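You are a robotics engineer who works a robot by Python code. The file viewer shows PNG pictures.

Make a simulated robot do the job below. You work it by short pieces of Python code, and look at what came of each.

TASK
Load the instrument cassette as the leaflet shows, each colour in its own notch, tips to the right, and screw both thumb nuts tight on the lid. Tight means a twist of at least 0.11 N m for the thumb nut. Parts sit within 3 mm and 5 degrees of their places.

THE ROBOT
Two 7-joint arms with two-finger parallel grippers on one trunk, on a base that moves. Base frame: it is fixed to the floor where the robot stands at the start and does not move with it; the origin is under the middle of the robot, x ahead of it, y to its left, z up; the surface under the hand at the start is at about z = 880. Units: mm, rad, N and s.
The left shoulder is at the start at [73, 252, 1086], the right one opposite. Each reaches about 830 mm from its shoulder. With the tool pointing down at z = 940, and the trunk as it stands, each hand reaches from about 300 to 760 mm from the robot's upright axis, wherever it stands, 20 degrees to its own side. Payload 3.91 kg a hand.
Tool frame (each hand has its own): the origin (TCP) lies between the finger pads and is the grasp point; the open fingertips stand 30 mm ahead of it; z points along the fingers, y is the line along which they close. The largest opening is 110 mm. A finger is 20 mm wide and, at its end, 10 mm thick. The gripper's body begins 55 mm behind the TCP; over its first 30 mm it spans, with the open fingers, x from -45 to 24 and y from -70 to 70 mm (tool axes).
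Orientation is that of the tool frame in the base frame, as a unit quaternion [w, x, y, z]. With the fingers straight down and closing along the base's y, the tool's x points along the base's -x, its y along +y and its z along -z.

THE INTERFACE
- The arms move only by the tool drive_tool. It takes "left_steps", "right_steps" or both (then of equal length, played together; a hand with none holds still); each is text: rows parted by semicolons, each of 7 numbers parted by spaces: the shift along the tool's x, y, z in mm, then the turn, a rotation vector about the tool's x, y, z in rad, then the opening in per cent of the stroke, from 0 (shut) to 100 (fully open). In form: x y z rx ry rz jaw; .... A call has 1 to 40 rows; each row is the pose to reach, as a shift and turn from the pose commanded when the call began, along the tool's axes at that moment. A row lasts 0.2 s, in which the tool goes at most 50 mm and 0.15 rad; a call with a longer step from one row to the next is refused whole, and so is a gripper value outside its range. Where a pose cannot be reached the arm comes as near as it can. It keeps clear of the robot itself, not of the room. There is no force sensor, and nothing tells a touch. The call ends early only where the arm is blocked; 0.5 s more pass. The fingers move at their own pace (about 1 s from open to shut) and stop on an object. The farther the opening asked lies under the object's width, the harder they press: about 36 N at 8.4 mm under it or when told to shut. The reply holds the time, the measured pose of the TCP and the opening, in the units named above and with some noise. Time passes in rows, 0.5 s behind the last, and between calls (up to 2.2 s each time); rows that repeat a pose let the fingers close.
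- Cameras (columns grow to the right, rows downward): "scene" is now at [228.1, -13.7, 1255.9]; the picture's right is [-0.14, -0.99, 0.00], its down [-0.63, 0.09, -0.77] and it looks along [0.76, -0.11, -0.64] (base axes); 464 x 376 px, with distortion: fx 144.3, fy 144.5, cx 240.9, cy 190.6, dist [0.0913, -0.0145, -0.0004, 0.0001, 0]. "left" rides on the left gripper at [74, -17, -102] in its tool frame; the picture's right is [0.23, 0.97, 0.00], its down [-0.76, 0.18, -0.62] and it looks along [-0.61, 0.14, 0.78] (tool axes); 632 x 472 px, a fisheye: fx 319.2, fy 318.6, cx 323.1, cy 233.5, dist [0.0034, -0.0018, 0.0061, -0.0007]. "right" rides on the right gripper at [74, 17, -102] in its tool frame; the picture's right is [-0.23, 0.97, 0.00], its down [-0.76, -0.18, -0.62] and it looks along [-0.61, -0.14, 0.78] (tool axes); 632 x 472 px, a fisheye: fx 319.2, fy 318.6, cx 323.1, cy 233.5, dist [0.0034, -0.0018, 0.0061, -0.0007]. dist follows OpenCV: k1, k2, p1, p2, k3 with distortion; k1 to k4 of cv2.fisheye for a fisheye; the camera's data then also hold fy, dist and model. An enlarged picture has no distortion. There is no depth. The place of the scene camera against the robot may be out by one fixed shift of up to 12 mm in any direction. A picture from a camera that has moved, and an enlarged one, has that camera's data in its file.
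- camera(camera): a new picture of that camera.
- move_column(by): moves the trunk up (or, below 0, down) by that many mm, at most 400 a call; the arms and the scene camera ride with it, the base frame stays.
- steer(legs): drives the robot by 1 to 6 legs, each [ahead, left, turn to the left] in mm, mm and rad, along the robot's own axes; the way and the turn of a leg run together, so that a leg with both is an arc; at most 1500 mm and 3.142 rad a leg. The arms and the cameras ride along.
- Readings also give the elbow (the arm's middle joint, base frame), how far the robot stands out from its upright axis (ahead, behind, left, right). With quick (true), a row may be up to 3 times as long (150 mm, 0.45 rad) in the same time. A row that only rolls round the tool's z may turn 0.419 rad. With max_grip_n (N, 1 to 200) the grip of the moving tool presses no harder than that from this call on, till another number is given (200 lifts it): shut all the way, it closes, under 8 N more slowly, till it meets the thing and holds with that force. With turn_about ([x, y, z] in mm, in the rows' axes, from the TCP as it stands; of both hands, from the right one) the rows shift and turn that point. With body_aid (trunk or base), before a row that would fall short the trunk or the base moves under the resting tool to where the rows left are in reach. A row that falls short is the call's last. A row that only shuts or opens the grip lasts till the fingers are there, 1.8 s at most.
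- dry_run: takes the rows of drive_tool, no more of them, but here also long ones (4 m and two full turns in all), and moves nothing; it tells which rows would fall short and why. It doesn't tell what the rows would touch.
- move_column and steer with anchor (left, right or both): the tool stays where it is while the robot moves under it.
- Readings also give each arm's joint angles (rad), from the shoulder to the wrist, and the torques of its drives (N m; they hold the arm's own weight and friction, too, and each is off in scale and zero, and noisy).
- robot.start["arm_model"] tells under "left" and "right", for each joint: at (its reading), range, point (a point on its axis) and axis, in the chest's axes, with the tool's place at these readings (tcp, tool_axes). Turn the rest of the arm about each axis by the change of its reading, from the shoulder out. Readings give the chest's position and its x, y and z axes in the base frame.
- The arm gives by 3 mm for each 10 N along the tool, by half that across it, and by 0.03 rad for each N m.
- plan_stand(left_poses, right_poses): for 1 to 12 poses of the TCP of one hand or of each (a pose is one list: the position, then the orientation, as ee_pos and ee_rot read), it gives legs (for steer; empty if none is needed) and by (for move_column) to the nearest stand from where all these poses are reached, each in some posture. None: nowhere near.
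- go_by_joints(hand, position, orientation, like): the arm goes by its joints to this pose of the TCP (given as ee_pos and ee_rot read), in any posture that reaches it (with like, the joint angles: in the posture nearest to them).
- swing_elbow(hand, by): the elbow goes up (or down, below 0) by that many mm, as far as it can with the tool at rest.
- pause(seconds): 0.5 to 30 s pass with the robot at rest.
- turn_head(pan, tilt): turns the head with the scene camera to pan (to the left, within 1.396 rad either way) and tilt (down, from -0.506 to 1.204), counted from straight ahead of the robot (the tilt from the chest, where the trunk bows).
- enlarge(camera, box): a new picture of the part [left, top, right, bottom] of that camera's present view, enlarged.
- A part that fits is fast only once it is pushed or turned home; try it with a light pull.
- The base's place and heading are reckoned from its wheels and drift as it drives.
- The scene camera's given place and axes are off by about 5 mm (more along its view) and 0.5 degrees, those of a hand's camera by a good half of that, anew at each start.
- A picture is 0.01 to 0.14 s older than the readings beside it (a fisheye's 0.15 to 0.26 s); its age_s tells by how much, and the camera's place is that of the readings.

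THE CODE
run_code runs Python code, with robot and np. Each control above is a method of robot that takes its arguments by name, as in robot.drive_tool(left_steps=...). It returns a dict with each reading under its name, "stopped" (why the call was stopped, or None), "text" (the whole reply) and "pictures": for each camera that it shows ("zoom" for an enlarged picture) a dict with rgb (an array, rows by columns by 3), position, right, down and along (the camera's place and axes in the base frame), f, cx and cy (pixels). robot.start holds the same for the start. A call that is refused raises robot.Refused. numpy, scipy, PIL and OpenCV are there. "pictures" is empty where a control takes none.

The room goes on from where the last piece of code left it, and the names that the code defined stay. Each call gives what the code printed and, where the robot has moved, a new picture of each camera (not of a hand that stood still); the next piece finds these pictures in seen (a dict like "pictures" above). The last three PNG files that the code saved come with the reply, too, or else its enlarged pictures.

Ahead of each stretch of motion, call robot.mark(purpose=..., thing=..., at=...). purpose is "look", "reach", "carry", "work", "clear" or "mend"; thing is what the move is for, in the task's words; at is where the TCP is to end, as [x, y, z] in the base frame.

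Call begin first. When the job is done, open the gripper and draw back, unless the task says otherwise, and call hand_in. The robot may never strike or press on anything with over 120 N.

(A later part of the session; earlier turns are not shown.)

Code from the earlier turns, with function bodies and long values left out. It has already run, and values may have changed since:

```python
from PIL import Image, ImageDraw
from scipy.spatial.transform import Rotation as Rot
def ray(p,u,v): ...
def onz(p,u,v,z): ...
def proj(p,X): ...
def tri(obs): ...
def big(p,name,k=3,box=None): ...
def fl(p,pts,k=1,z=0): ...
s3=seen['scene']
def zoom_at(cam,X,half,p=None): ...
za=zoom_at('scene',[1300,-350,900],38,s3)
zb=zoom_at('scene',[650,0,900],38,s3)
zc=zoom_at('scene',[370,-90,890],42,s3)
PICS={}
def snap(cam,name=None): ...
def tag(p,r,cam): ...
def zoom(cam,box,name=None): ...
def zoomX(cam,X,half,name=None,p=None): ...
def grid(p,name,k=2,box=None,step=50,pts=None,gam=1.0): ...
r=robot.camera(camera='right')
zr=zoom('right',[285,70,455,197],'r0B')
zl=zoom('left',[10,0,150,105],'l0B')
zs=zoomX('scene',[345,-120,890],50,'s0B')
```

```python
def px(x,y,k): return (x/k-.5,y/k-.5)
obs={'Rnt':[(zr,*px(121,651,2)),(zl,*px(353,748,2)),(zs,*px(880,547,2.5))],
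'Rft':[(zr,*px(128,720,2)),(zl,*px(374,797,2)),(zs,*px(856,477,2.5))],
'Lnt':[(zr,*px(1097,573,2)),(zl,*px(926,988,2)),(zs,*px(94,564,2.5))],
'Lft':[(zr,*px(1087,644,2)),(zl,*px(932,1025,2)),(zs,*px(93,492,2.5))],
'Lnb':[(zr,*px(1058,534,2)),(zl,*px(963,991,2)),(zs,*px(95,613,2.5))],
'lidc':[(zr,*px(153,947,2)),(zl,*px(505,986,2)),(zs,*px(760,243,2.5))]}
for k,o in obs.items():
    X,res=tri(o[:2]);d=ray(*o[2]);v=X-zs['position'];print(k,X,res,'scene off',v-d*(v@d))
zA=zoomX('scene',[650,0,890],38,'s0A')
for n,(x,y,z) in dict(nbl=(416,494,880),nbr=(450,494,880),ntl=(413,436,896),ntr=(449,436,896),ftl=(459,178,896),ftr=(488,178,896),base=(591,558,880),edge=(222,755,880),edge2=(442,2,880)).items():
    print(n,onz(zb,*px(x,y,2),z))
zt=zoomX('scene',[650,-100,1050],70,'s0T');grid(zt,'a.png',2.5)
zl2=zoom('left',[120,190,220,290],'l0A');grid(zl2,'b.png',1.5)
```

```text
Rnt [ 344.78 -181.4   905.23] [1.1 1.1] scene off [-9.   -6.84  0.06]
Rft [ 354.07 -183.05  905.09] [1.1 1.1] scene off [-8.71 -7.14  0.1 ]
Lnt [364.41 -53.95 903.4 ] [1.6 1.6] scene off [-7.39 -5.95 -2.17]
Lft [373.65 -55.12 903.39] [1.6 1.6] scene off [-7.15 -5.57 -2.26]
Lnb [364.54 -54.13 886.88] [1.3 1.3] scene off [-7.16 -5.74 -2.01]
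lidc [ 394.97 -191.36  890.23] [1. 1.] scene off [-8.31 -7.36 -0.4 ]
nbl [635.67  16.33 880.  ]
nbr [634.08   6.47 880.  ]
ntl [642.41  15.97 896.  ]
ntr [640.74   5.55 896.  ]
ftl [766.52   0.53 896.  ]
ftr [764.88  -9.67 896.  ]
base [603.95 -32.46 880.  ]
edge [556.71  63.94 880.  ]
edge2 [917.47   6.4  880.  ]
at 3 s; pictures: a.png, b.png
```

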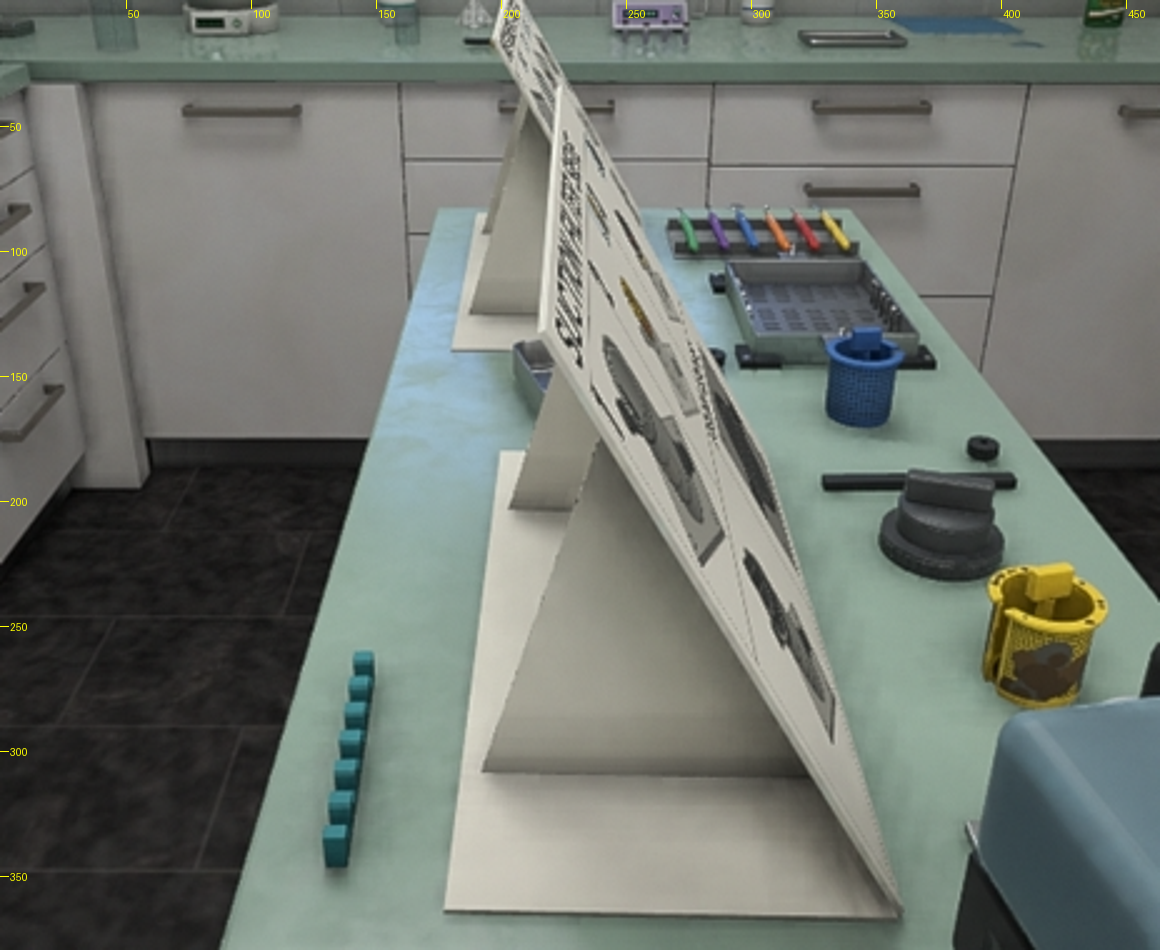

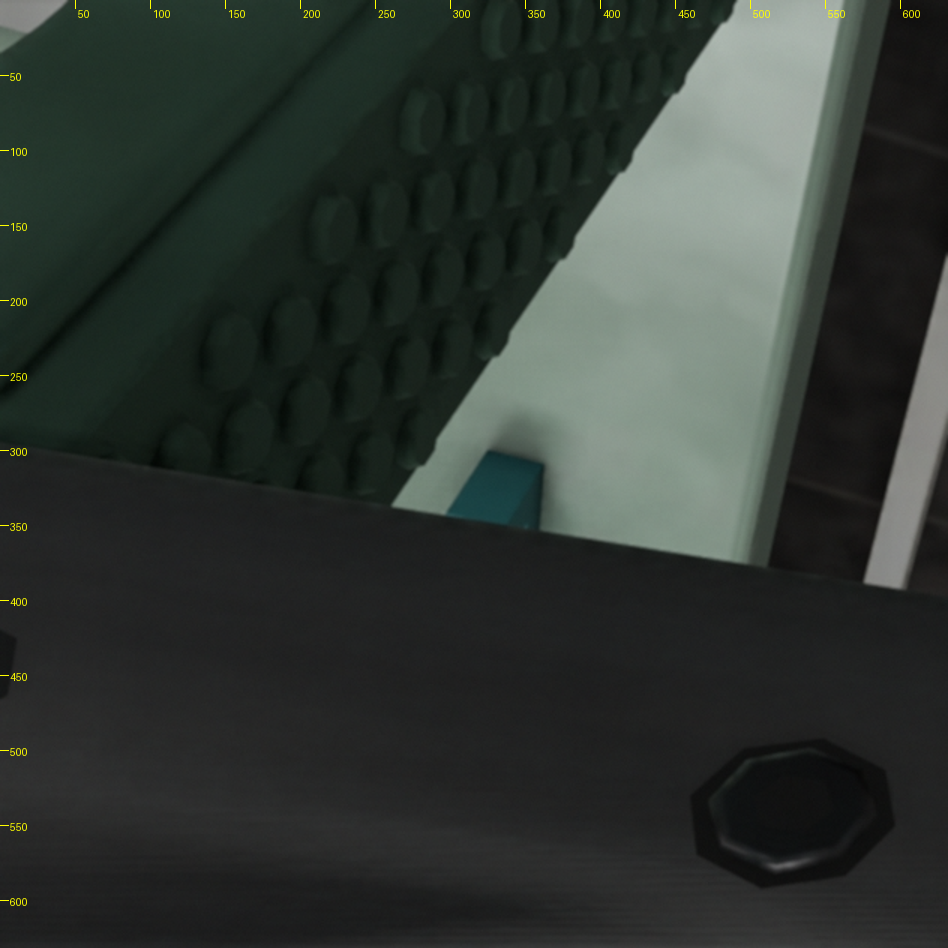

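```python
th=np.radians(-8.7);U=np.array([np.cos(th),np.sin(th),0]);V=np.array([-np.sin(th),np.cos(th),0]);Z=np.array([0,0,1.])
def onplane(p,u,v,X0,n):
    d=ray(p,u,v);o=np.array(p['position'],float);return o+d*((X0-o)@n)/(d@n)
b1=onz(zt,*px(445,912,2.5),880);b2=onz(zt,*px(902,917,2.5),880);b3=onz(zt,*px(499,452,2.5),880)
top=onplane(zt,*px(539,335,2.5),b1,U)
print(b1,b2,b3,top,(top-b1)@V, np.degrees(np.arctan2(*(b3-b1)[[1,0]])))
print('far top',onz(zt,*px(556,86,2.5),top[2]))
a1=onz(zl2,*px(490,451,1.5),880);a2=onz(zl2,*px(544,463,1.5),880);print(a1,a2)
print(tri([(zl2,*px(544,463,1.5)),(zb,*px(416,494,2))]))
def qR(q): return Rot.from_quat([q[1],q[2],q[3],q[0]])
def Rq(R):
    q=R.as_quat();return [q[3],q[0],q[1],q[2]]
R0=qR([0,0,1,0])
def down(yaw,tilt=0,roll=0):
    # yaw about base z of the default pose; tilt>0 leans the fingers forward
    return Rot.from_euler('z',yaw)*Rot.from_euler('y',-tilt)*Rot.from_euler('x',roll)*R0
print(robot.plan_stand(left_poses=[[702,8,914]+Rq(down(-0.125))],right_poses=[[359,-118,914]+Rq(down(np.pi/2-0.155))]))
print(robot.plan_stand(right_poses=[[359,-118,914]+Rq(down(-np.pi/2-0.155))]))
```

```text
[604.   -32.67 880.  ] [ 571.69 -217.68  880.  ] [1012.57 -105.51  880.  ] [ 598.01  -71.81 1135.35] -39.59351737822425 -10.108077613937436
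far top [1020.17 -147.59 1135.35]
[629.11  -2.77 880.  ] [629.83   6.47 880.  ]
(array([613.75,  14.71, 899.44]), array([1.8, 1.8]))
{'stopped': None, 'text': 'legs: [[75.0, -75.0, 0.0], [0.0, 0.0, -0.262]]\nby: 0.0', 'legs': [[75.0, -75.0, 0.0], [0.0, 0.0, -0.262]], 'by': 0.0, 'pictures': {}}
{'stopped': None, 'text': 'legs: []\nby: 0.0', 'legs': [], 'by': 0.0, 'pictures': {}}
at 3 s; pictures: scene
```

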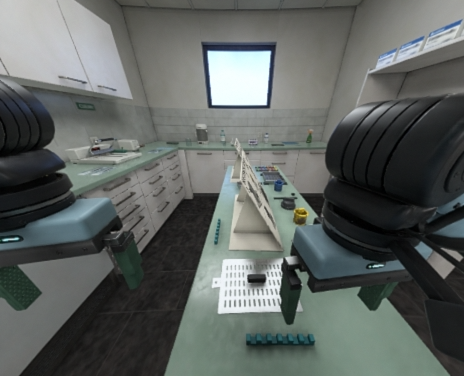

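```python
from scipy.interpolate import PchipInterpolator
ST={}
def upd(r):
    for k,v in r.items():
        if k not in('pictures','text'): ST[k]=v
upd(robot.start)
def pose(h): return np.array(ST[h+'_ee_pos'],float),qR(ST[h+'_ee_rot'])
JAW={'left':100.,'right':100.}
def path(start,wps,vmax=42.,wmax=0.13):
    P=[start[0]]+[np.array(w[0],float) for w in wps];Rs=[start[1]]+[w[1] for w in wps];J=[start[2]]+[w[2] for w in wps]
    rv=[(Rs[0].inv()*R).as_rotvec() for R in Rs]
    for i in range(1,len(rv)):
        a=np.linalg.norm(rv[i])
        if a>1e-6:
            alt=rv[i]*(a-2*np.pi)/a
            if np.linalg.norm(alt-rv[i-1])<np.linalg.norm(rv[i]-rv[i-1]): rv[i]=alt
    s=[0]
    for i in range(1,len(P)):
        vm=wps[i-1][3] if len(wps[i-1])>3 else vmax
        s.append(s[-1]+max(np.linalg.norm(P[i]-P[i-1])/vm,(Rs[i-1].inv()*Rs[i]).magnitude()/wmax,abs(J[i]-J[i-1])/25,0.3))
    Y=np.c_[np.array(P),np.array(rv),np.array(J)]
    return PchipInterpolator(s,Y),s[-1]
def prof(n,ease=2.0):
    t=(np.arange(n)+.5);w=np.minimum(1,np.minimum(t,n-t)/ease+0.1);c=np.cumsum(w);return c/c[-1]
def mkrows(start,f,L,n):
    out=[]
    for t in prof(n):
        y=f(t*L);out.append(np.r_[start[1].inv().apply(y[:3]-start[0]),y[3:6],np.clip(y[6],0,100)])
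    return np.array(out)
def okrows(rows):
    r=np.vstack([np.zeros(7),rows])
    d=np.linalg.norm(np.diff(r[:,:3],axis=0),axis=1).max()
    Rr=Rot.from_rotvec(r[:,3:6]);a=(Rr[:-1].inv()*Rr[1:]).magnitude().max()
    return d<49 and a<0.147
def txt(rows): return '; '.join(' '.join('%.4f'%x for x in r) for r in rows)
def build(left=None,right=None,vmax=42.,wmax=0.13,n=None,start=None):
    fs={}
    for h,w in(('left',left),('right',right)):
        if w:
            st=(start or {}).get(h) or (*pose(h),JAW[h]);fs[h]=(st,*path(st,w,vmax,wmax))
    n=n or int(np.ceil(max(v[2] for v in fs.values())))+1
    while True:
        rows={h:mkrows(*v,n) for h,v in fs.items()}
        if all(okrows(r) for r in rows.values()):return rows
        n+=1
def dry(left=None,right=None,**k):
    rows=build(left,right,**k)
    r=robot.dry_run(**{h+'_steps':txt(v) for h,v in rows.items()});print(len(list(rows.values())[0]),'rows:',r['text']);return r
def show(hs=('left','right')):
    for h in hs:
        p,R=pose(h);e=(R*R0.inv()).as_euler('ZYX',degrees=True)
        print(h,p,'yaw,tilt,roll',e*[1,-1,1],'open',ST[h+'_opening'],'q',ST[h+'_joint angles'])
def play(rows,**kw):
    r=robot.drive_tool(**{h+'_steps':txt(v) for h,v in rows.items()},**kw);upd(r)
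    for h,v in rows.items(): JAW[h]=float(v[-1][6])
    if r['stopped']: print('STOPPED',r['stopped'])
    return r
def go(left=None,right=None,vmax=42.,wmax=0.13,n=None,quiet=False,**kw):
    rows=build(left,right,vmax,wmax,n);r=play(rows,**kw)
    if not quiet: print('t',ST['time'],'rows',len(list(rows.values())[0]));show(rows.keys())
    return r
def mm(o): return o/110*100
def tag(p,r,cam):
    p['cam']=cam
    for k in('left_ee_pos','left_ee_rot','right_ee_pos','right_ee_rot','robot x, y, heading','left_opening','right_opening'): p[k]=ST[k]
for nm in PICS: tag(PICS[nm],None,PICS[nm]['cam'])
yB=np.arctan2(-53.95+181.4,364.41-344.78);print(np.degrees(yB))
for tl in(0,0.2,0.35):
    RA=down(-0.125,tl);tip=np.array([695,-2,884.]);pA=tip-RA.apply([0,0,30])
    dry(left=[(pA+[-40,30,90],RA,50),(pA,RA,40)])
dry(right=[([359,-118,975],down(yB),50),([359,-118,914],down(yB),40)])
dry(right=[([359,-118,975],down(yB-np.pi),50),([359,-118,914],down(yB-np.pi),40)])
```

```text
81.24404133514959
12 rows: left hand would fall short: row 10, 11, 12 (row 10: the arm would meet the robot's body; short by 38.0 mm and 0.0 rad; no clear posture reaches the last pose from here; it does with the base 100.0 mm ahead and 0.0 to the left; it does with the tool turned by [-0.07, -0.524, 0.0] rad about the base axes; with body_aid the robot looks for a place from which the rows are in reach)
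12 rows: every row is in reach
12 rows: every row is in reach
21 rows: every row is in reach
25 rows: every row is in reach
at 3 s; pictures: scene
```

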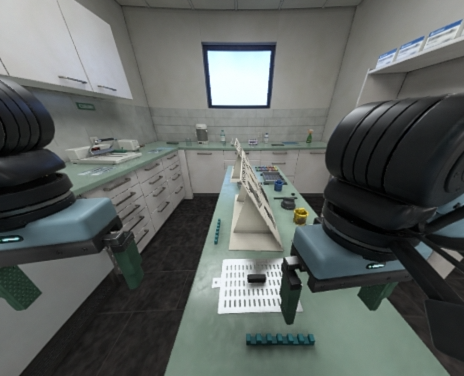

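```python
RA=down(-0.125,0.26);tipA=np.array([693,-3,884.]);pA=tipA-RA.apply([0,0,30])
RB=down(yB)
hovA=pA+[-12,8,60];hovB=np.array([359,-118,970.])
robot.mark(purpose='reach',thing='the two notched rails of the cassette',at=list(hovA))
r=go(left=[(hovA+[-110,60,55],down(-0.1,0.2),50),(hovA,RA,mm(40))],right=[(hovB,RB,mm(40))],wmax=0.14)
pl=snap('left','l1');pr=snap('right','r1')
zl1=zoomX('left',[693,-3,890],110,'l1z',pl);zr1=zoomX('right',[359,-118,890],110,'r1z',pr)
grid(zl1,'a.png',1.8);grid(zr1,'b.png',1.8)
zs1=zoomX('scene',[650,-30,1030],90,'s1z');grid(zs1,'c.png',2)
```

```text
t 6.5 rows 12
left [673.6   5.7 973.9] yaw,tilt,roll [-7.17 14.73  0.  ] open 40.2 q [2.222, 0.005, -1.543, 0.86, -1.676, 1.477, -2.405]
right [ 358.  -116.7  971.5] yaw,tilt,roll [81.4  -0.16 -0.01] open 40.3 q [2.124, 0.613, -1.325, 2.274, -1.391, 1.756, -2.88]
at 7 s; pictures: scene, right, left, a.png, b.png, c.png
```

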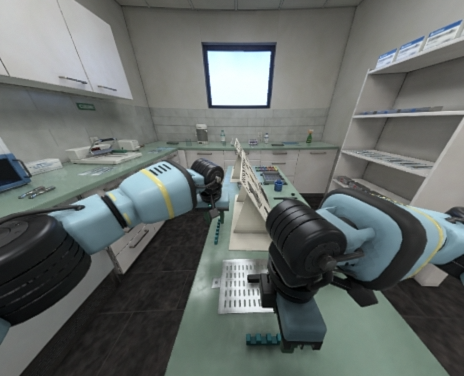

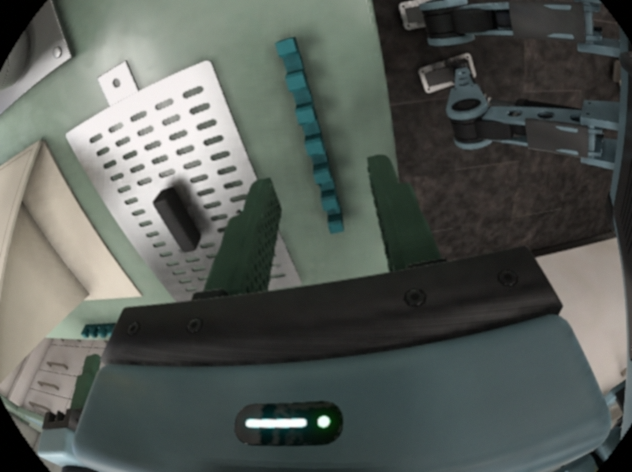

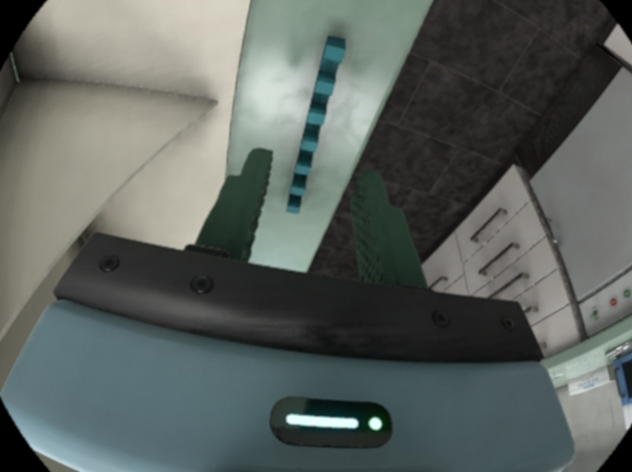

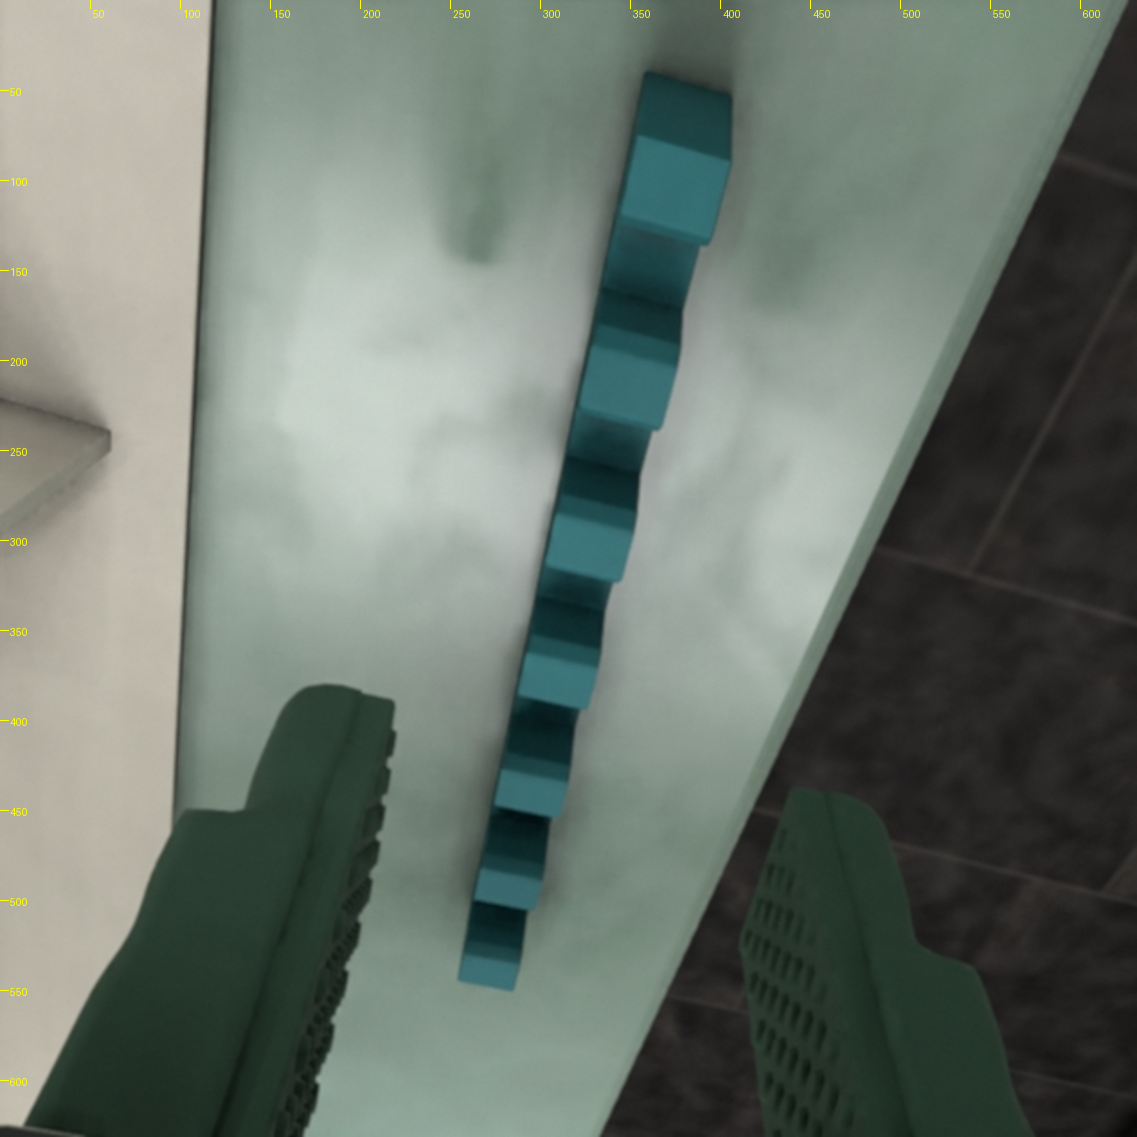

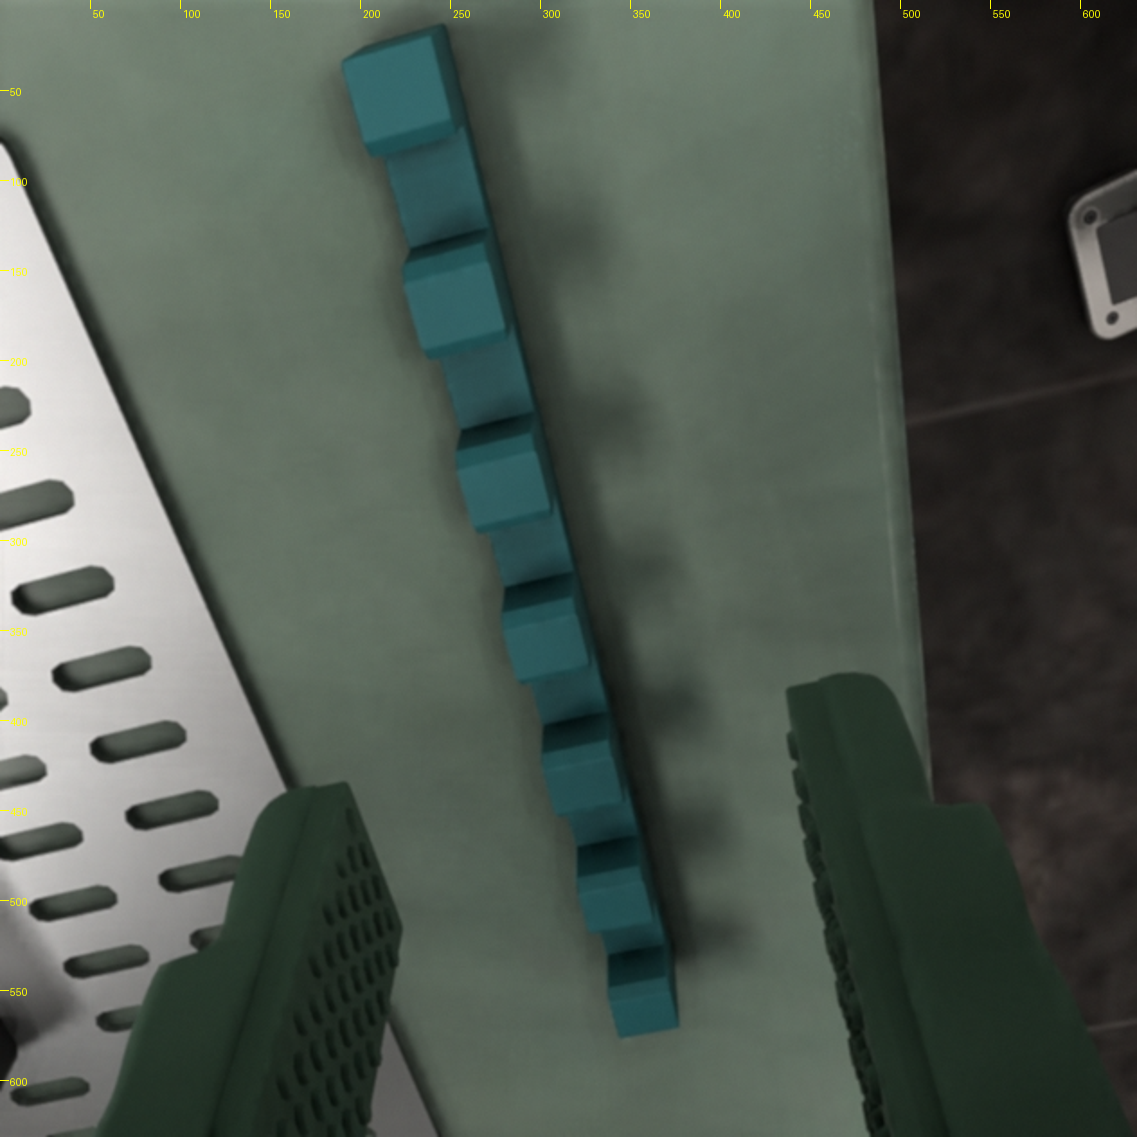

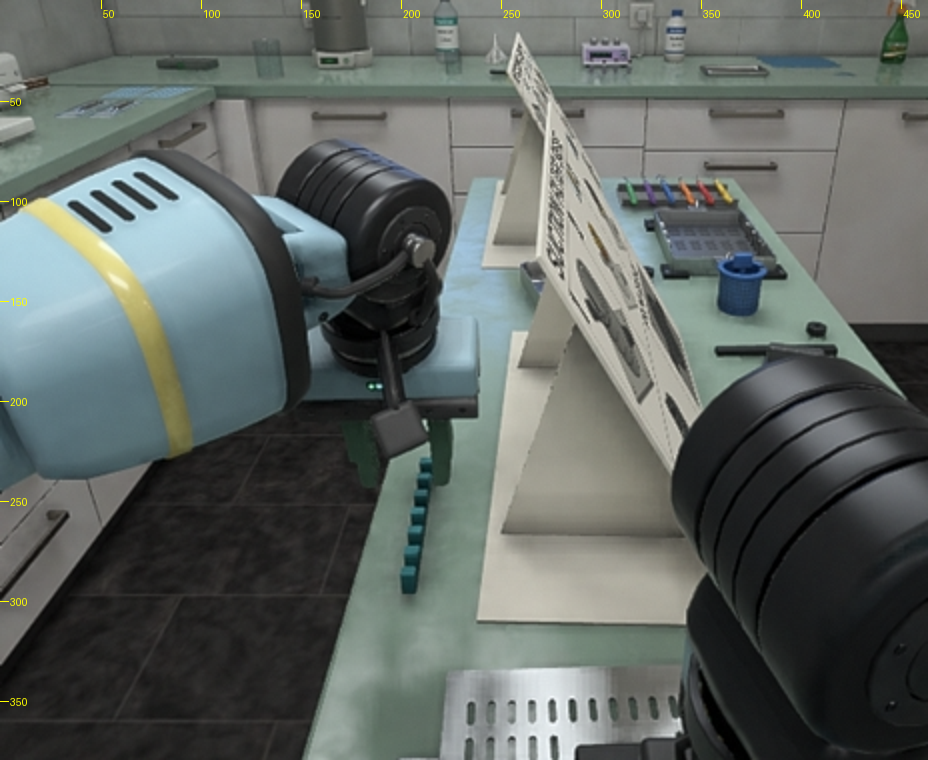

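```python
from scipy.optimize import least_squares
CAL={c:np.zeros(6) for c in('left','right','scene')}
def cor(p,cal=None):
    c=(cal or CAL)[p['cam']];M=np.c_[p['right'],p['down'],p['along']]
    u,_,vt=np.linalg.svd(M);M=u@vt
    M2=M@Rot.from_rotvec(c[3:]).as_matrix();q={k:v for k,v in p.items()}
    q['position']=np.array(p['position'])+M@c[:3];q['right'],q['down'],q['along']=M2.T;return q
def tpose(p,h=None):
    h=h or p['cam'];return np.array(p[h+'_ee_pos'],float),qR(p[h+'_ee_rot'])
OBS={k:[o for o in v] for k,v in obs.items()}
OBS['Rnt'].append((zr1,*px(432,37,1.8)));OBS['Rft'].append((zr1,*px(342,64,1.8)))
OBS['Lnt'].append((zr1,*px(679,1026,1.8)));OBS['Lft'].append((zr1,*px(620,1037,1.8)))
OBS['Rnb']=[(zr,*px(128,611,2)),(zr1,*px(445,24,1.8)),(zs,*px(859,597,2.5))]
zb['cam']='scene'
OBS['Anbl']=[(zl2,*px(544,463,1.5)),(zl1,*px(732,94,1.8)),(zb,*px(416,494,2))]
OBS['Anbr']=[(zl2,*px(490,451,1.5)),(zl1,*px(646,71,1.8)),(zb,*px(450,494,2))]
OBS['Antl']=[(zl1,*px(731,161,1.8)),(zb,*px(413,447,2))]
OBS['Aftl']=[(zl1,*px(514,991,1.8)),(zb,*px(459,178,2))]
OBS['Aftr']=[(zl1,*px(458,980,1.8)),(zb,*px(488,178,2))]
FOBS=[(zr1,+1,*px(787,688,1.8)),(zr1,-1,*px(347,783,1.8)),(zr,+1,*px(1035,767,2)),(zl1,-1,*px(395,702,1.8)),(zl1,+1,*px(791,789,1.8))]
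def BA(OBS,FOBS,extra=None,verbose=True):
    names=list(OBS);X0=[tri([(cor(p),u,v) for p,u,v in OBS[n]])[0] for n in names]
    cams=['left','right','scene']
    x0=np.r_[np.concatenate([CAL[c] for c in cams]),5,0,0,np.concatenate(X0)]
    def res(x):
        cal={c:x[6*i:6*i+6] for i,c in enumerate(cams)};a,b,c=x[18:21];P=dict(zip(names,x[21:].reshape(-1,3)));r=[];cache={}
        def cc(p):
            if id(p) not in cache: cache[id(p)]=cor(p,cal)
            return cache[id(p)]
        for n in names:
            for p,u,v in OBS[n]:
                q=cc(p);d=np.linalg.norm(P[n]-q['position']);sg=np.hypot(1.0,0.3*p['f']/d)
                r+=list((proj(q,P[n])-[u,v])/sg)
        for p,sn,u,v in FOBS:
            t,R=tpose(p);X=t+R.apply([a,sn*(p[p['cam']+'_opening']/2+b),30+c]);r+=list((proj(cc(p),X)-[u,v])/1.5)
        for cn in cams:
            r+=list(cal[cn][:3]/(8 if cn=='scene' else 2.5))+list(cal[cn][3:]/(0.008 if cn=='scene' else 0.005))
        r+=[(a-5)/2,b/0.7,c/1.]
        if extra: r+=list(extra(P))
        return np.array(r)
    s=least_squares(res,x0,x_scale='jac',loss='soft_l1');x=s.x
    cal={c:x[6*i:6*i+6].copy() for i,c in enumerate(cams)};P=dict(zip(names,x[21:].reshape(-1,3)))
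    if verbose:
        sd=np.sqrt(np.diag(np.linalg.inv(s.jac.T@s.jac)))
        for i,c in enumerate(cams):print(c,cal[c][:3],np.degrees(cal[c][3:]),'sd',sd[6*i:6*i+3],np.degrees(sd[6*i+3:6*i+6]))
        print('finger',x[18:21],'rms',np.sqrt(np.mean(s.fun**2)),'max',np.abs(s.fun).max(),np.abs(s.fun).argmax())
        for i,n in enumerate(names):print(n,P[n],sd[21+3*i:24+3*i])
    return cal,P
def ex(P):
    zb_=P['Rnb'][2];zt_=P['Rnt'][2]
    return [(P[k][2]-zb_)/0.2 for k in('Lnb','Anbl','Anbr')]+[(P[k][2]-zt_)/0.2 for k in('Rft','Lnt','Lft','Antl','Aftl','Aftr')]
cal,P=BA(OBS,FOBS,ex)
print(np.linalg.norm(P['Rnt']-P['Lnt']),np.linalg.norm(P['Antl']-P['Aftl']),np.linalg.norm(P['Rnt']-P['Rft']))
```

```text
left [3.89 2.75 2.02] [-0.22  0.31 -0.06] sd [0.69 1.39 1.35] [0.1  0.13 0.12]
right [-0.35  0.2  -0.4 ] [-0.    0.04 -0.29] sd [0.91 1.41 1.52] [0.2  0.19 0.17]
scene [  2.92   0.41 -11.9 ] [ 0.37  0.22 -0.03] sd [2.52 2.96 0.98] [0.25 0.2  0.27]
finger [8.84 0.97 0.25] rms 1.2856089043092542 max 10.274122559193492 76
Rnt [ 349.12 -183.75  895.87] [0.43 0.45 2.23]
Rft [ 358.64 -185.2   895.89] [0.45 0.48 2.25]
Lnt [368.27 -52.28 895.84] [0.48 0.49 2.23]
Lft [377.76 -53.6  895.84] [0.5  0.51 2.23]
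Lnb [368.44 -52.47 878.27] [0.48 0.51 2.29]
lidc [ 400.92 -193.96  880.44] [0.58 0.67 2.42]
Rnb [ 349.23 -183.88  878.25] [0.43 0.45 2.29]
Anbl [635.82  12.84 878.25] [0.72 0.61 2.3 ]
Anbr [634.87   3.4  878.23] [0.72 0.59 2.3 ]
Antl [635.85  12.8  895.89] [0.77 0.62 2.24]
Aftl [768.85  -3.4  895.87] [1.59 0.72 2.24]
Aftr [767.47 -13.38 895.87] [1.58 0.7  2.24]
132.85223331880573 133.9877869068801 9.635988557514821
at 7 s; pictures: none, as the robot has not moved
```

```python
for p,sn,u,v in FOBS:
    t,R=tpose(p);X=t+R.apply([8.84,sn*(p[p['cam']+'_opening']/2+0.97),30.25]);q=cor(p,cal)
    Y=onplane(q,u,v,t+R.apply([0,0,30]),R.apply([0,0,1]));Y0=onplane(p,u,v,t+R.apply([0,0,30]),R.apply([0,0,1]))
    print(p['cam'],sn,p[p['cam']+'_opening'],proj(q,X)-[u,v],R.inv().apply(Y-t),R.inv().apply(Y0-t),p['f'])
for p in (zr,zr1,zl,zl1):
    t,R=tpose(p);print(p['cam'],R.inv().apply(p['position']-t),R.inv().apply(p['along'])*100,R.inv().apply(p['right'])*100)
```

```text
right 1 40.3 [-6.2   7.87] [10.22 22.41 30.  ] [10.15 22.77 30.  ] 788.9
right -1 40.3 [15.41  1.51] [  9.91 -23.77  30.  ] [ 10.1  -23.24  30.  ] 788.9
right 1 109.7 [-0.45 -3.46] [ 8.46 55.81 30.  ] [ 8.21 56.09 30.  ] 1025.8
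left -1 40.2 [-2.   -0.61] [  8.93 -20.69  30.  ] [ 11.9  -26.08  30.  ] 779.4
left 1 40.2 [3.37 0.33] [ 8.88 20.37 30.  ] [11.77 14.85 30.  ] 779.4
right [  72.1    18.7  -102.04] [-60.53 -14.18  78.32] [-22.9   97.35  -0.07]
right [  73.97   17.05 -101.8 ] [-60.73 -14.07  78.19] [-22.77  97.37  -0.15]
left [  72.5  -18.  -100.9] [-60.65  14.05  78.25] [22.67 97.4   0.08]
left [  73.33  -17.69 -101.18] [-60.95  14.37  77.97] [22.83 97.35 -0.1 ]
at 7 s; pictures: none, as the robot has not moved
```

```python
print(seen['right']['position'],seen['left']['position'],zr1['position'],zl1['position'],zr1['age_s'])
pl=snap('left','l1');pr=snap('right','r1')
zl1b=zoomX('left',[693,-3,890],110,'l1zb',pl);zr1b=zoomX('right',[359,-118,890],110,'r1zb',pr)
print(zr1b['position'],zl1b['position'],zr1b['f'],zr1b['cx'],zr1b['cy'],zr1['cx'],zr1['cy'])
print(np.abs(zr1b['rgb'].astype(int)-zr1['rgb']).mean())
grid(zr1b,'a.png',3,box=(130,340,520,632),step=20,gam=0.7);grid(zl1b,'b.png',3,box=(130,340,520,632),step=20,gam=0.7)
```

```text
[ 330.1 -187.  1073.5] [ 575.5    0.2 1053.1] [ 330.1 -187.  1073.5] [ 575.5    0.2 1053.1] 0.204
[ 330.1 -187.  1073.5] [ 575.5    0.2 1053.1] 788.9 325.5 575.3 325.5 575.3
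0.8072507744485392
at 7 s; pictures: a.png, b.png
```

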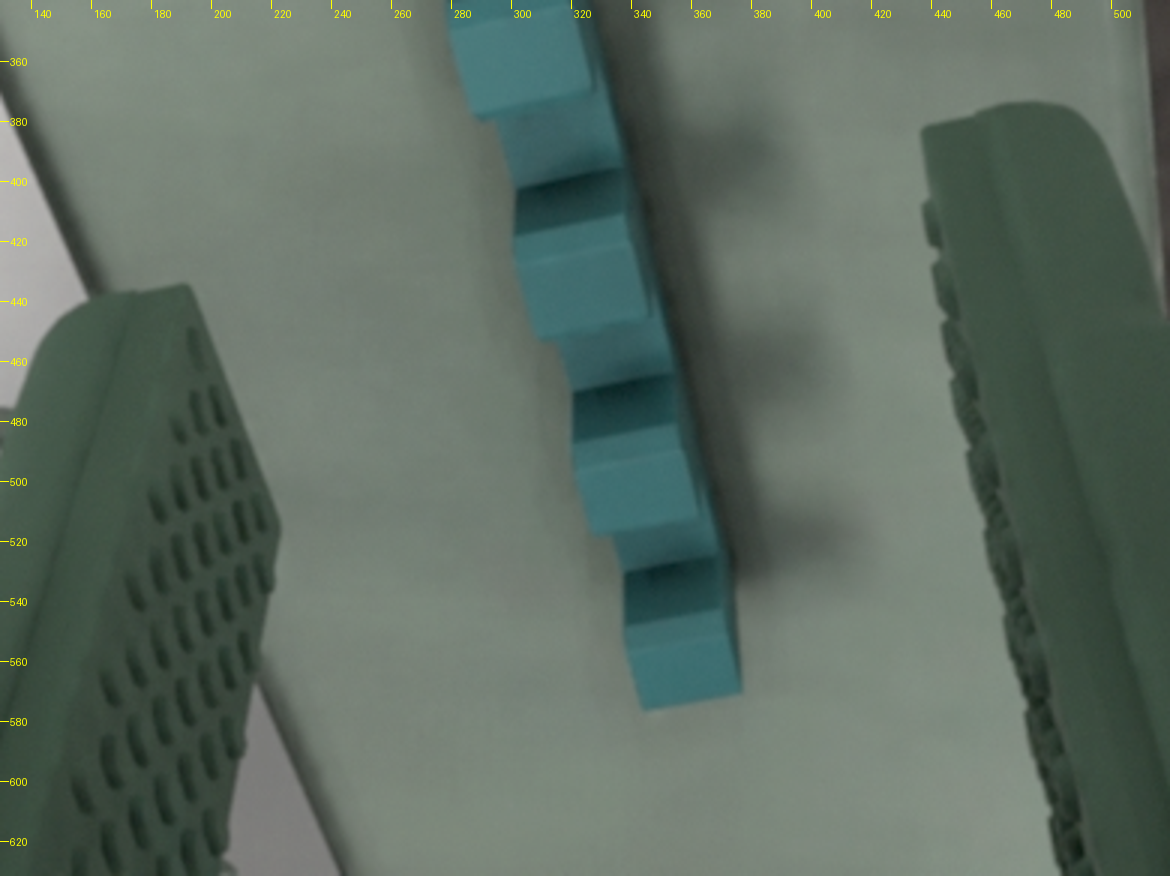

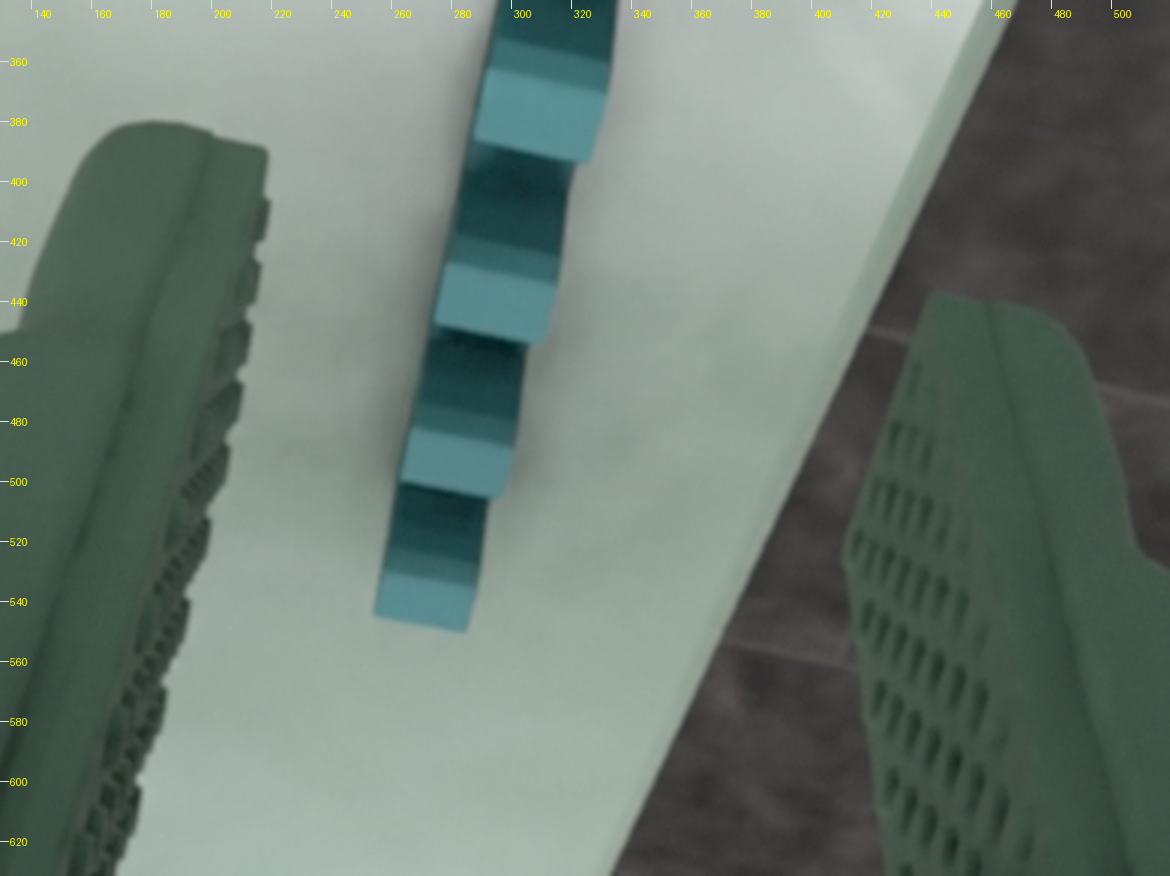

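```python
def mount(h):
    s=1 if h=='right' else -1
    al=np.array([-0.6068,-s*0.1418,0.7821]);al/=np.linalg.norm(al)
    ri=np.cross(al,[0,0,1.]);ri/=np.linalg.norm(ri)
    if ri[1]<0:ri=-ri
    return np.array([73.6,s*17.2,-101.7]),np.c_[ri,np.cross(al,ri),al]
def ctool(p):
    m,M=mount(p['cam']);C=np.c_[p['right'],p['down'],p['along']];R=Rot.from_matrix(C@M.T)
    return np.array(p['position'])-R.apply(m),R
for p in (zr,zr1,zl,zl1):
    t,R=ctool(p);t2,R2=tpose(p);print(p['cam'],t,t2-t,np.degrees((R2*R.inv()).as_rotvec()))
FP=[(zr1b,(130+922/3-.5,340+128/3-.5),(130+189/3-.5,340+284/3-.5)),(zl1b,(130+930/3-.5,340+291/3-.5),(130+268/3-.5,340+149/3-.5))]
FP2=[(zr1b,-1,(130+281/3-.5,340+528/3-.5)),(zl1b,1,(130+843/3-.5,340+558/3-.5))]
def BA(OBS,FP,extra=None,verbose=True,c0=None):
    names=list(OBS);X0=[tri([(cor(p),u,v) for p,u,v in OBS[n]])[0] for n in names]
    cams=['left','right','scene'];nf=len(FP)
    x0=np.r_[np.concatenate([CAL[c] for c in cams]),9,0,[20]*nf,np.concatenate(X0)];o=20+nf
    def res(x):
        cal={c:x[6*i:6*i+6] for i,c in enumerate(cams)};a,c=x[18:20];P=dict(zip(names,x[o:].reshape(-1,3)));r=[];cache={}
        def cc(p):
            if id(p) not in cache: cache[id(p)]=cor(p,cal)
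            return cache[id(p)]
        for n in names:
            for p,u,v in OBS[n]:
                q=cc(p);d=np.linalg.norm(P[n]-q['position']);sg=np.hypot(1.0,0.3*p['f']/d)
                r+=list((proj(q,P[n])-[u,v])/sg)
        for i,(p,up,um) in enumerate(FP):
            t,R=ctool(p)
            for sn,uv in((1,up),(-1,um)):
                r+=list((proj(cc(p),t+R.apply([a,sn*x[20+i],30+c]))-uv)/1.5)
        for cn in cams:
            r+=list(cal[cn][:3]/(8 if cn=='scene' else 2.5))+list(cal[cn][3:]/(0.008 if cn=='scene' else 0.005))
        r+=[(a-9)/1.5,c/1.]
        if extra: r+=list(extra(P))
        return np.array(r)
    s=least_squares(res,x0,x_scale='jac',loss='soft_l1');x=s.x
    cal={c:x[6*i:6*i+6].copy() for i,c in enumerate(cams)};P=dict(zip(names,x[o:].reshape(-1,3)))
    if verbose:
        sd=np.sqrt(np.diag(np.linalg.inv(s.jac.T@s.jac)))
        for i,c in enumerate(cams):print(c,cal[c][:3],np.degrees(cal[c][3:]),'sd',sd[6*i:6*i+3],np.degrees(sd[6*i+3:6*i+6]))
        print('finger',x[18:o],'rms',np.sqrt(np.mean(s.fun**2)),'max',np.abs(s.fun).max(),np.abs(s.fun).argmax())
        for i,n in enumerate(names):print(n,P[n],sd[o+3*i:o+3+3*i])
    return cal,P
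cal,P=BA(OBS,FP,ex)
print(np.linalg.norm(P['Rnt']-P['Lnt']),np.linalg.norm(P['Antl']-P['Aftl']),np.linalg.norm(P['Rnt']-P['Rft']))
for p,sn,uv in FP2:
    t,R=ctool(p);Y=onplane(cor(p,cal),*uv,t+R.apply([0,0,30]),R.apply([0,0,1]));print(R.inv().apply(Y-t))
```

```text
right [ 330.62 -157.69 1077.91] [-1.32 -1.51 -0.21] [-0.07 -0.09  0.08]
right [ 357.96 -117.01  971.62] [ 0.04  0.31 -0.12] [-0.05 -0.08  0.01]
left [ 396.86  170.44 1098.55] [-1.06  0.96  0.85] [ 0.05 -0.03  0.05]
left [674.23   5.37 973.84] [-0.63  0.33  0.06] [-0.06  0.22 -0.07]
left [3.92 2.42 2.18] [-0.19  0.3  -0.05] sd [0.45 1.25 1.36] [0.1  0.11 0.11]
right [ 1.04  0.04 -0.92] [ 0.03 -0.27 -0.34] sd [0.68 1.29 1.62] [0.19 0.17 0.15]
scene [  3.13  -0.06 -12.25] [ 0.29  0.23 -0.01] sd [2.49 2.76 1.03] [0.24 0.19 0.27]
finger [10.04  0.05 23.11 20.55] rms 0.40946920397671416 max 1.568723880190938 82
Rnt [ 348.65 -184.05  895.37] [0.35 0.44 1.99]
Rft [ 358.21 -185.52  895.38] [0.36 0.46 2.  ]
Lnt [367.97 -52.36 895.36] [0.38 0.45 1.98]
Lft [377.48 -53.69 895.36] [0.39 0.46 1.98]
Lnb [368.1  -52.61 877.79] [0.4  0.48 2.  ]
lidc [ 400.61 -194.4   879.79] [0.51 0.66 2.18]
Rnb [ 348.72 -184.24  877.77] [0.38 0.45 2.01]
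Anbl [635.67  12.75 877.77] [0.74 0.37 2.01]
Anbr [634.73   3.31 877.75] [0.74 0.36 2.01]
Antl [635.76  12.77 895.39] [0.78 0.39 2.  ]
Aftl [768.78  -3.47 895.37] [1.55 0.49 2.  ]
Aftr [767.4  -13.46 895.37] [1.53 0.48 2.  ]
133.10450975458983 134.0106617067867 9.67337098392423
[ -8.93 -23.14  30.  ]
[-10.02  20.85  30.  ]
at 7 s; pictures: none, as the robot has not moved
```

```python
CAL.update(cal)
cB=(P['Rnt']+P['Rft']+P['Lnt']+P['Lft'])/4;yB=np.arctan2(*((P['Lnt']+P['Lft'])-(P['Rnt']+P['Rft']))[[1,0]])
nA=(P['Anbl']+P['Anbr'])/2;fA=(P['Aftl']+P['Aftr'])/2;cA=(nA+fA)/2;yA=np.arctan2(*(fA-nA)[[1,0]])
RA=down(yA,0.26);RB=down(yB)
gA=np.array([cA[0]-0.2,cA[1],890.])-RA.apply([0,0,30-6.3]);gB=np.array([cB[0],cB[1],911.8])
print(gA,gB,np.degrees([yA,yB]))
L=[(gA+[-2,0,25],RA,mm(34)),(gA,RA,mm(30),14)];Rr=[(gB+[0,0,25],RB,mm(34)),(gB,RB,mm(28),14)]
d=dry(left=L,right=Rr)
if 'short' not in d['text']:
    robot.mark(purpose='reach',thing='the two notched rails of the cassette',at=list(gA))
    go(left=L,right=Rr)
    zl2_=zoomX('left',cA,150,'l2z');zr2_=zoomX('right',cB,150,'r2z');grid(zl2_,'a.png',1.6);grid(zr2_,'b.png',1.6)
```

```text
[695.4    0.53 912.9 ] [ 363.07 -118.91  911.8 ] [-7.08 81.67]
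4 rows: every row is in reach
t 7.6 rows 4
left [695.9  -0.1 913.6] yaw,tilt,roll [-7.08 15.2   0.13] open 30.0 q [2.129, -0.08, -1.574, 0.674, -1.71, 1.37, -2.496]
right [ 364.  -119.7  910.4] yaw,tilt,roll [81.4   0.4   0.11] open 28.2 q [2.023, 0.639, -1.424, 2.29, -1.56, 1.682, -2.913]
at 8 s; pictures: scene, right, left, a.png, b.png
```

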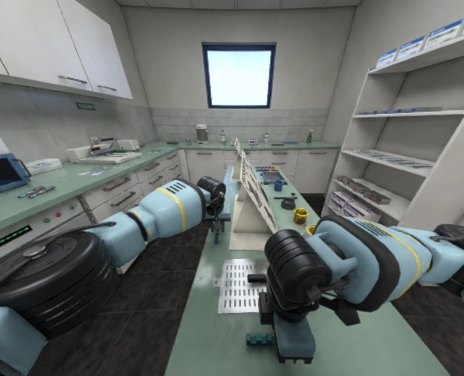

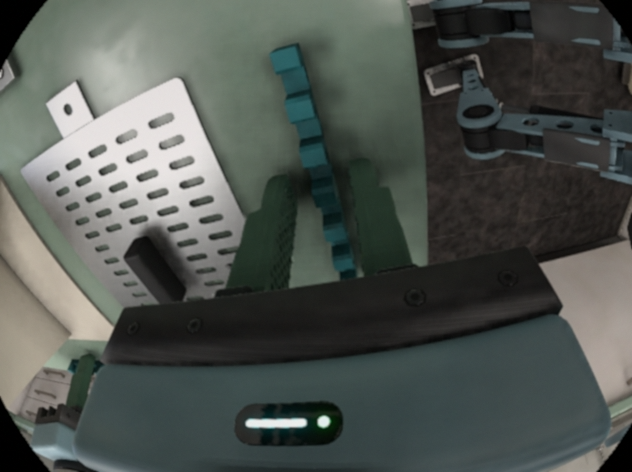

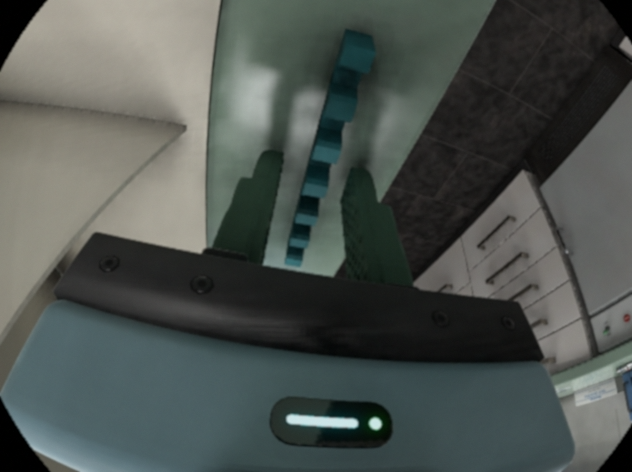

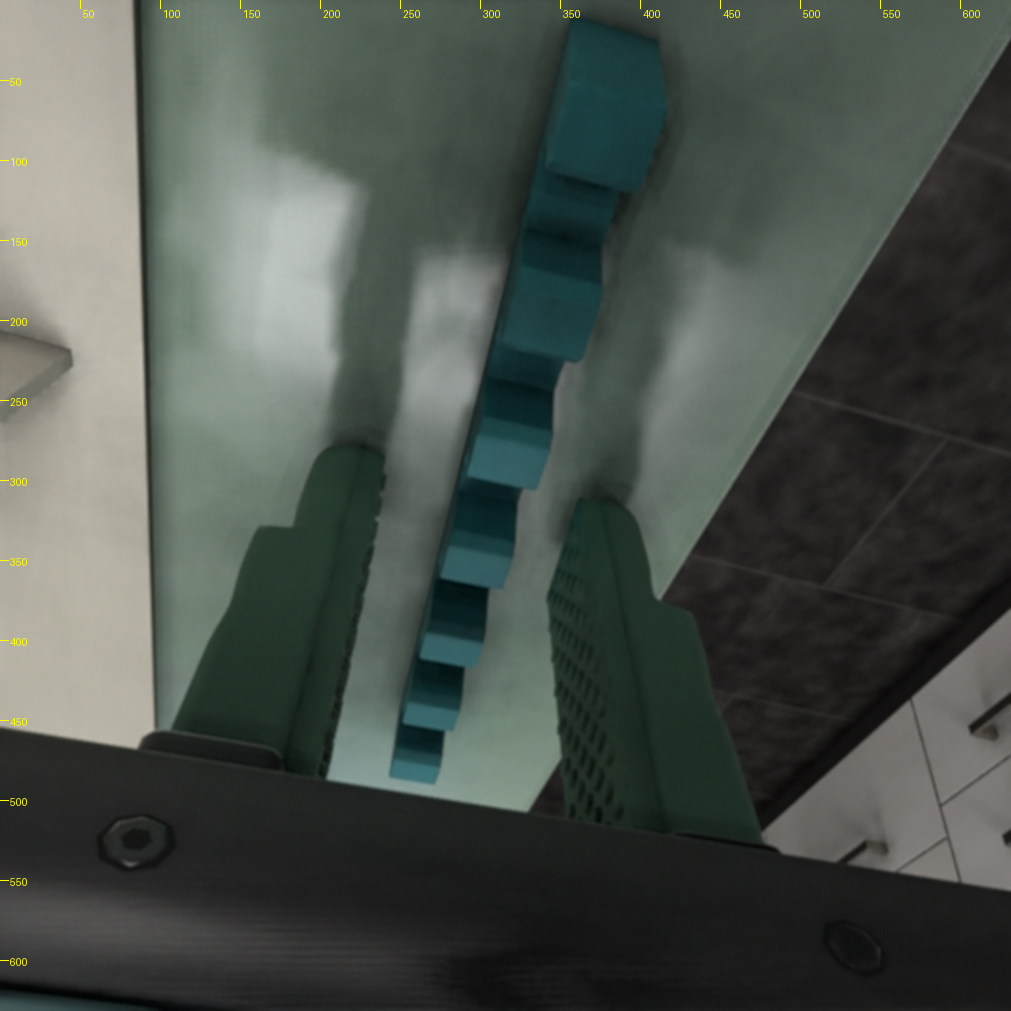

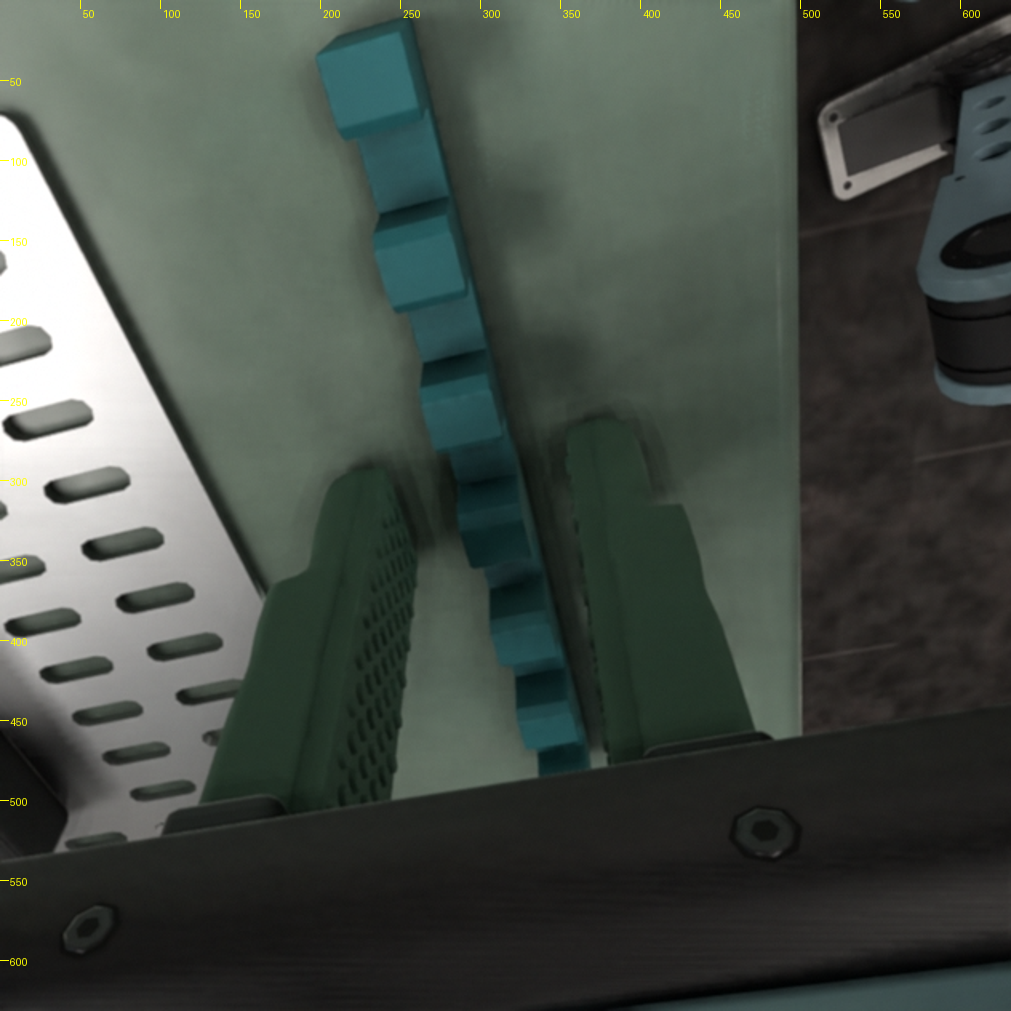

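```python
def grip(h,jaw,**kw):
    hs=[h] if isinstance(h,str) else h
    r=play({k:np.array([[0,0,0,0,0,0,jaw]],float) for k in hs},**kw);print('t',ST['time']);show(hs);return r
robot.mark(purpose='reach',thing='the two notched rails of the cassette',at=list(gA))
grip(['left','right'],0)
zl3=zoomX('left',cA,150,'l3z');zr3=zoomX('right',cB,150,'r3z')
pr=snap('right');big(pr,'a.png',2)
fl(pr,dict(f1=(425,70),f2=(480,58),f3=(430,92),f4=(412,15)))
okk=ST['left_opening']>5 and ST['right_opening']>3
if okk:
    robot.mark(purpose='carry',thing='the two notched rails of the cassette',at=[400,150,1030])
    go(left=[(gA+[-3,3,45],RA,0),(gA+[-110,60,105],down(-0.1,0.24),0),([400,150,1030],down(0,0.26),0)],
       right=[(gB+[0,0,45],RB,0),([365,-130,1010],down(1.0),0),([380,-150,1030],down(0.0),0)],wmax=0.14)
    print(ST['stands out'],ST['left_elbow'],ST['right_elbow'])
```

```text
t 8.4
left [695.9  -0.1 913.5] yaw,tilt,roll [-7.08 15.2   0.13] open 9.0 q [2.129, -0.08, -1.574, 0.675, -1.712, 1.37, -2.496]
right [ 364.  -119.7  910.3] yaw,tilt,roll [81.4   0.4   0.11] open 8.9 q [2.021, 0.639, -1.424, 2.29, -1.56, 1.682, -2.913]
f1 [91.54 72.42  0.  ]
f2 [-106.88   79.85    0.  ]
f3 [ 94.87 149.46   0.  ]
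f4 [  79.04 -110.61    0.  ]
t 12.1 rows 16
left [ 399.7  150.2 1029.3] yaw,tilt,roll [ 0.   14.82  0.  ] open 9.0 q [2.396, 0.74, -1.428, 2.283, -1.445, 1.681, -1.592]
right [ 379.  -148.4 1030.1] yaw,tilt,roll [ 0.12  0.23 -0.34] open 8.9 q [2.344, 0.709, -1.377, 2.182, -1.222, 1.754, -1.621]
[431.0, 306.0, 522.0, 515.0] [326.0, 453.7, 1166.5] [336.4, -445.6, 1156.4]
at 12 s; pictures: scene, right, left, a.png
```

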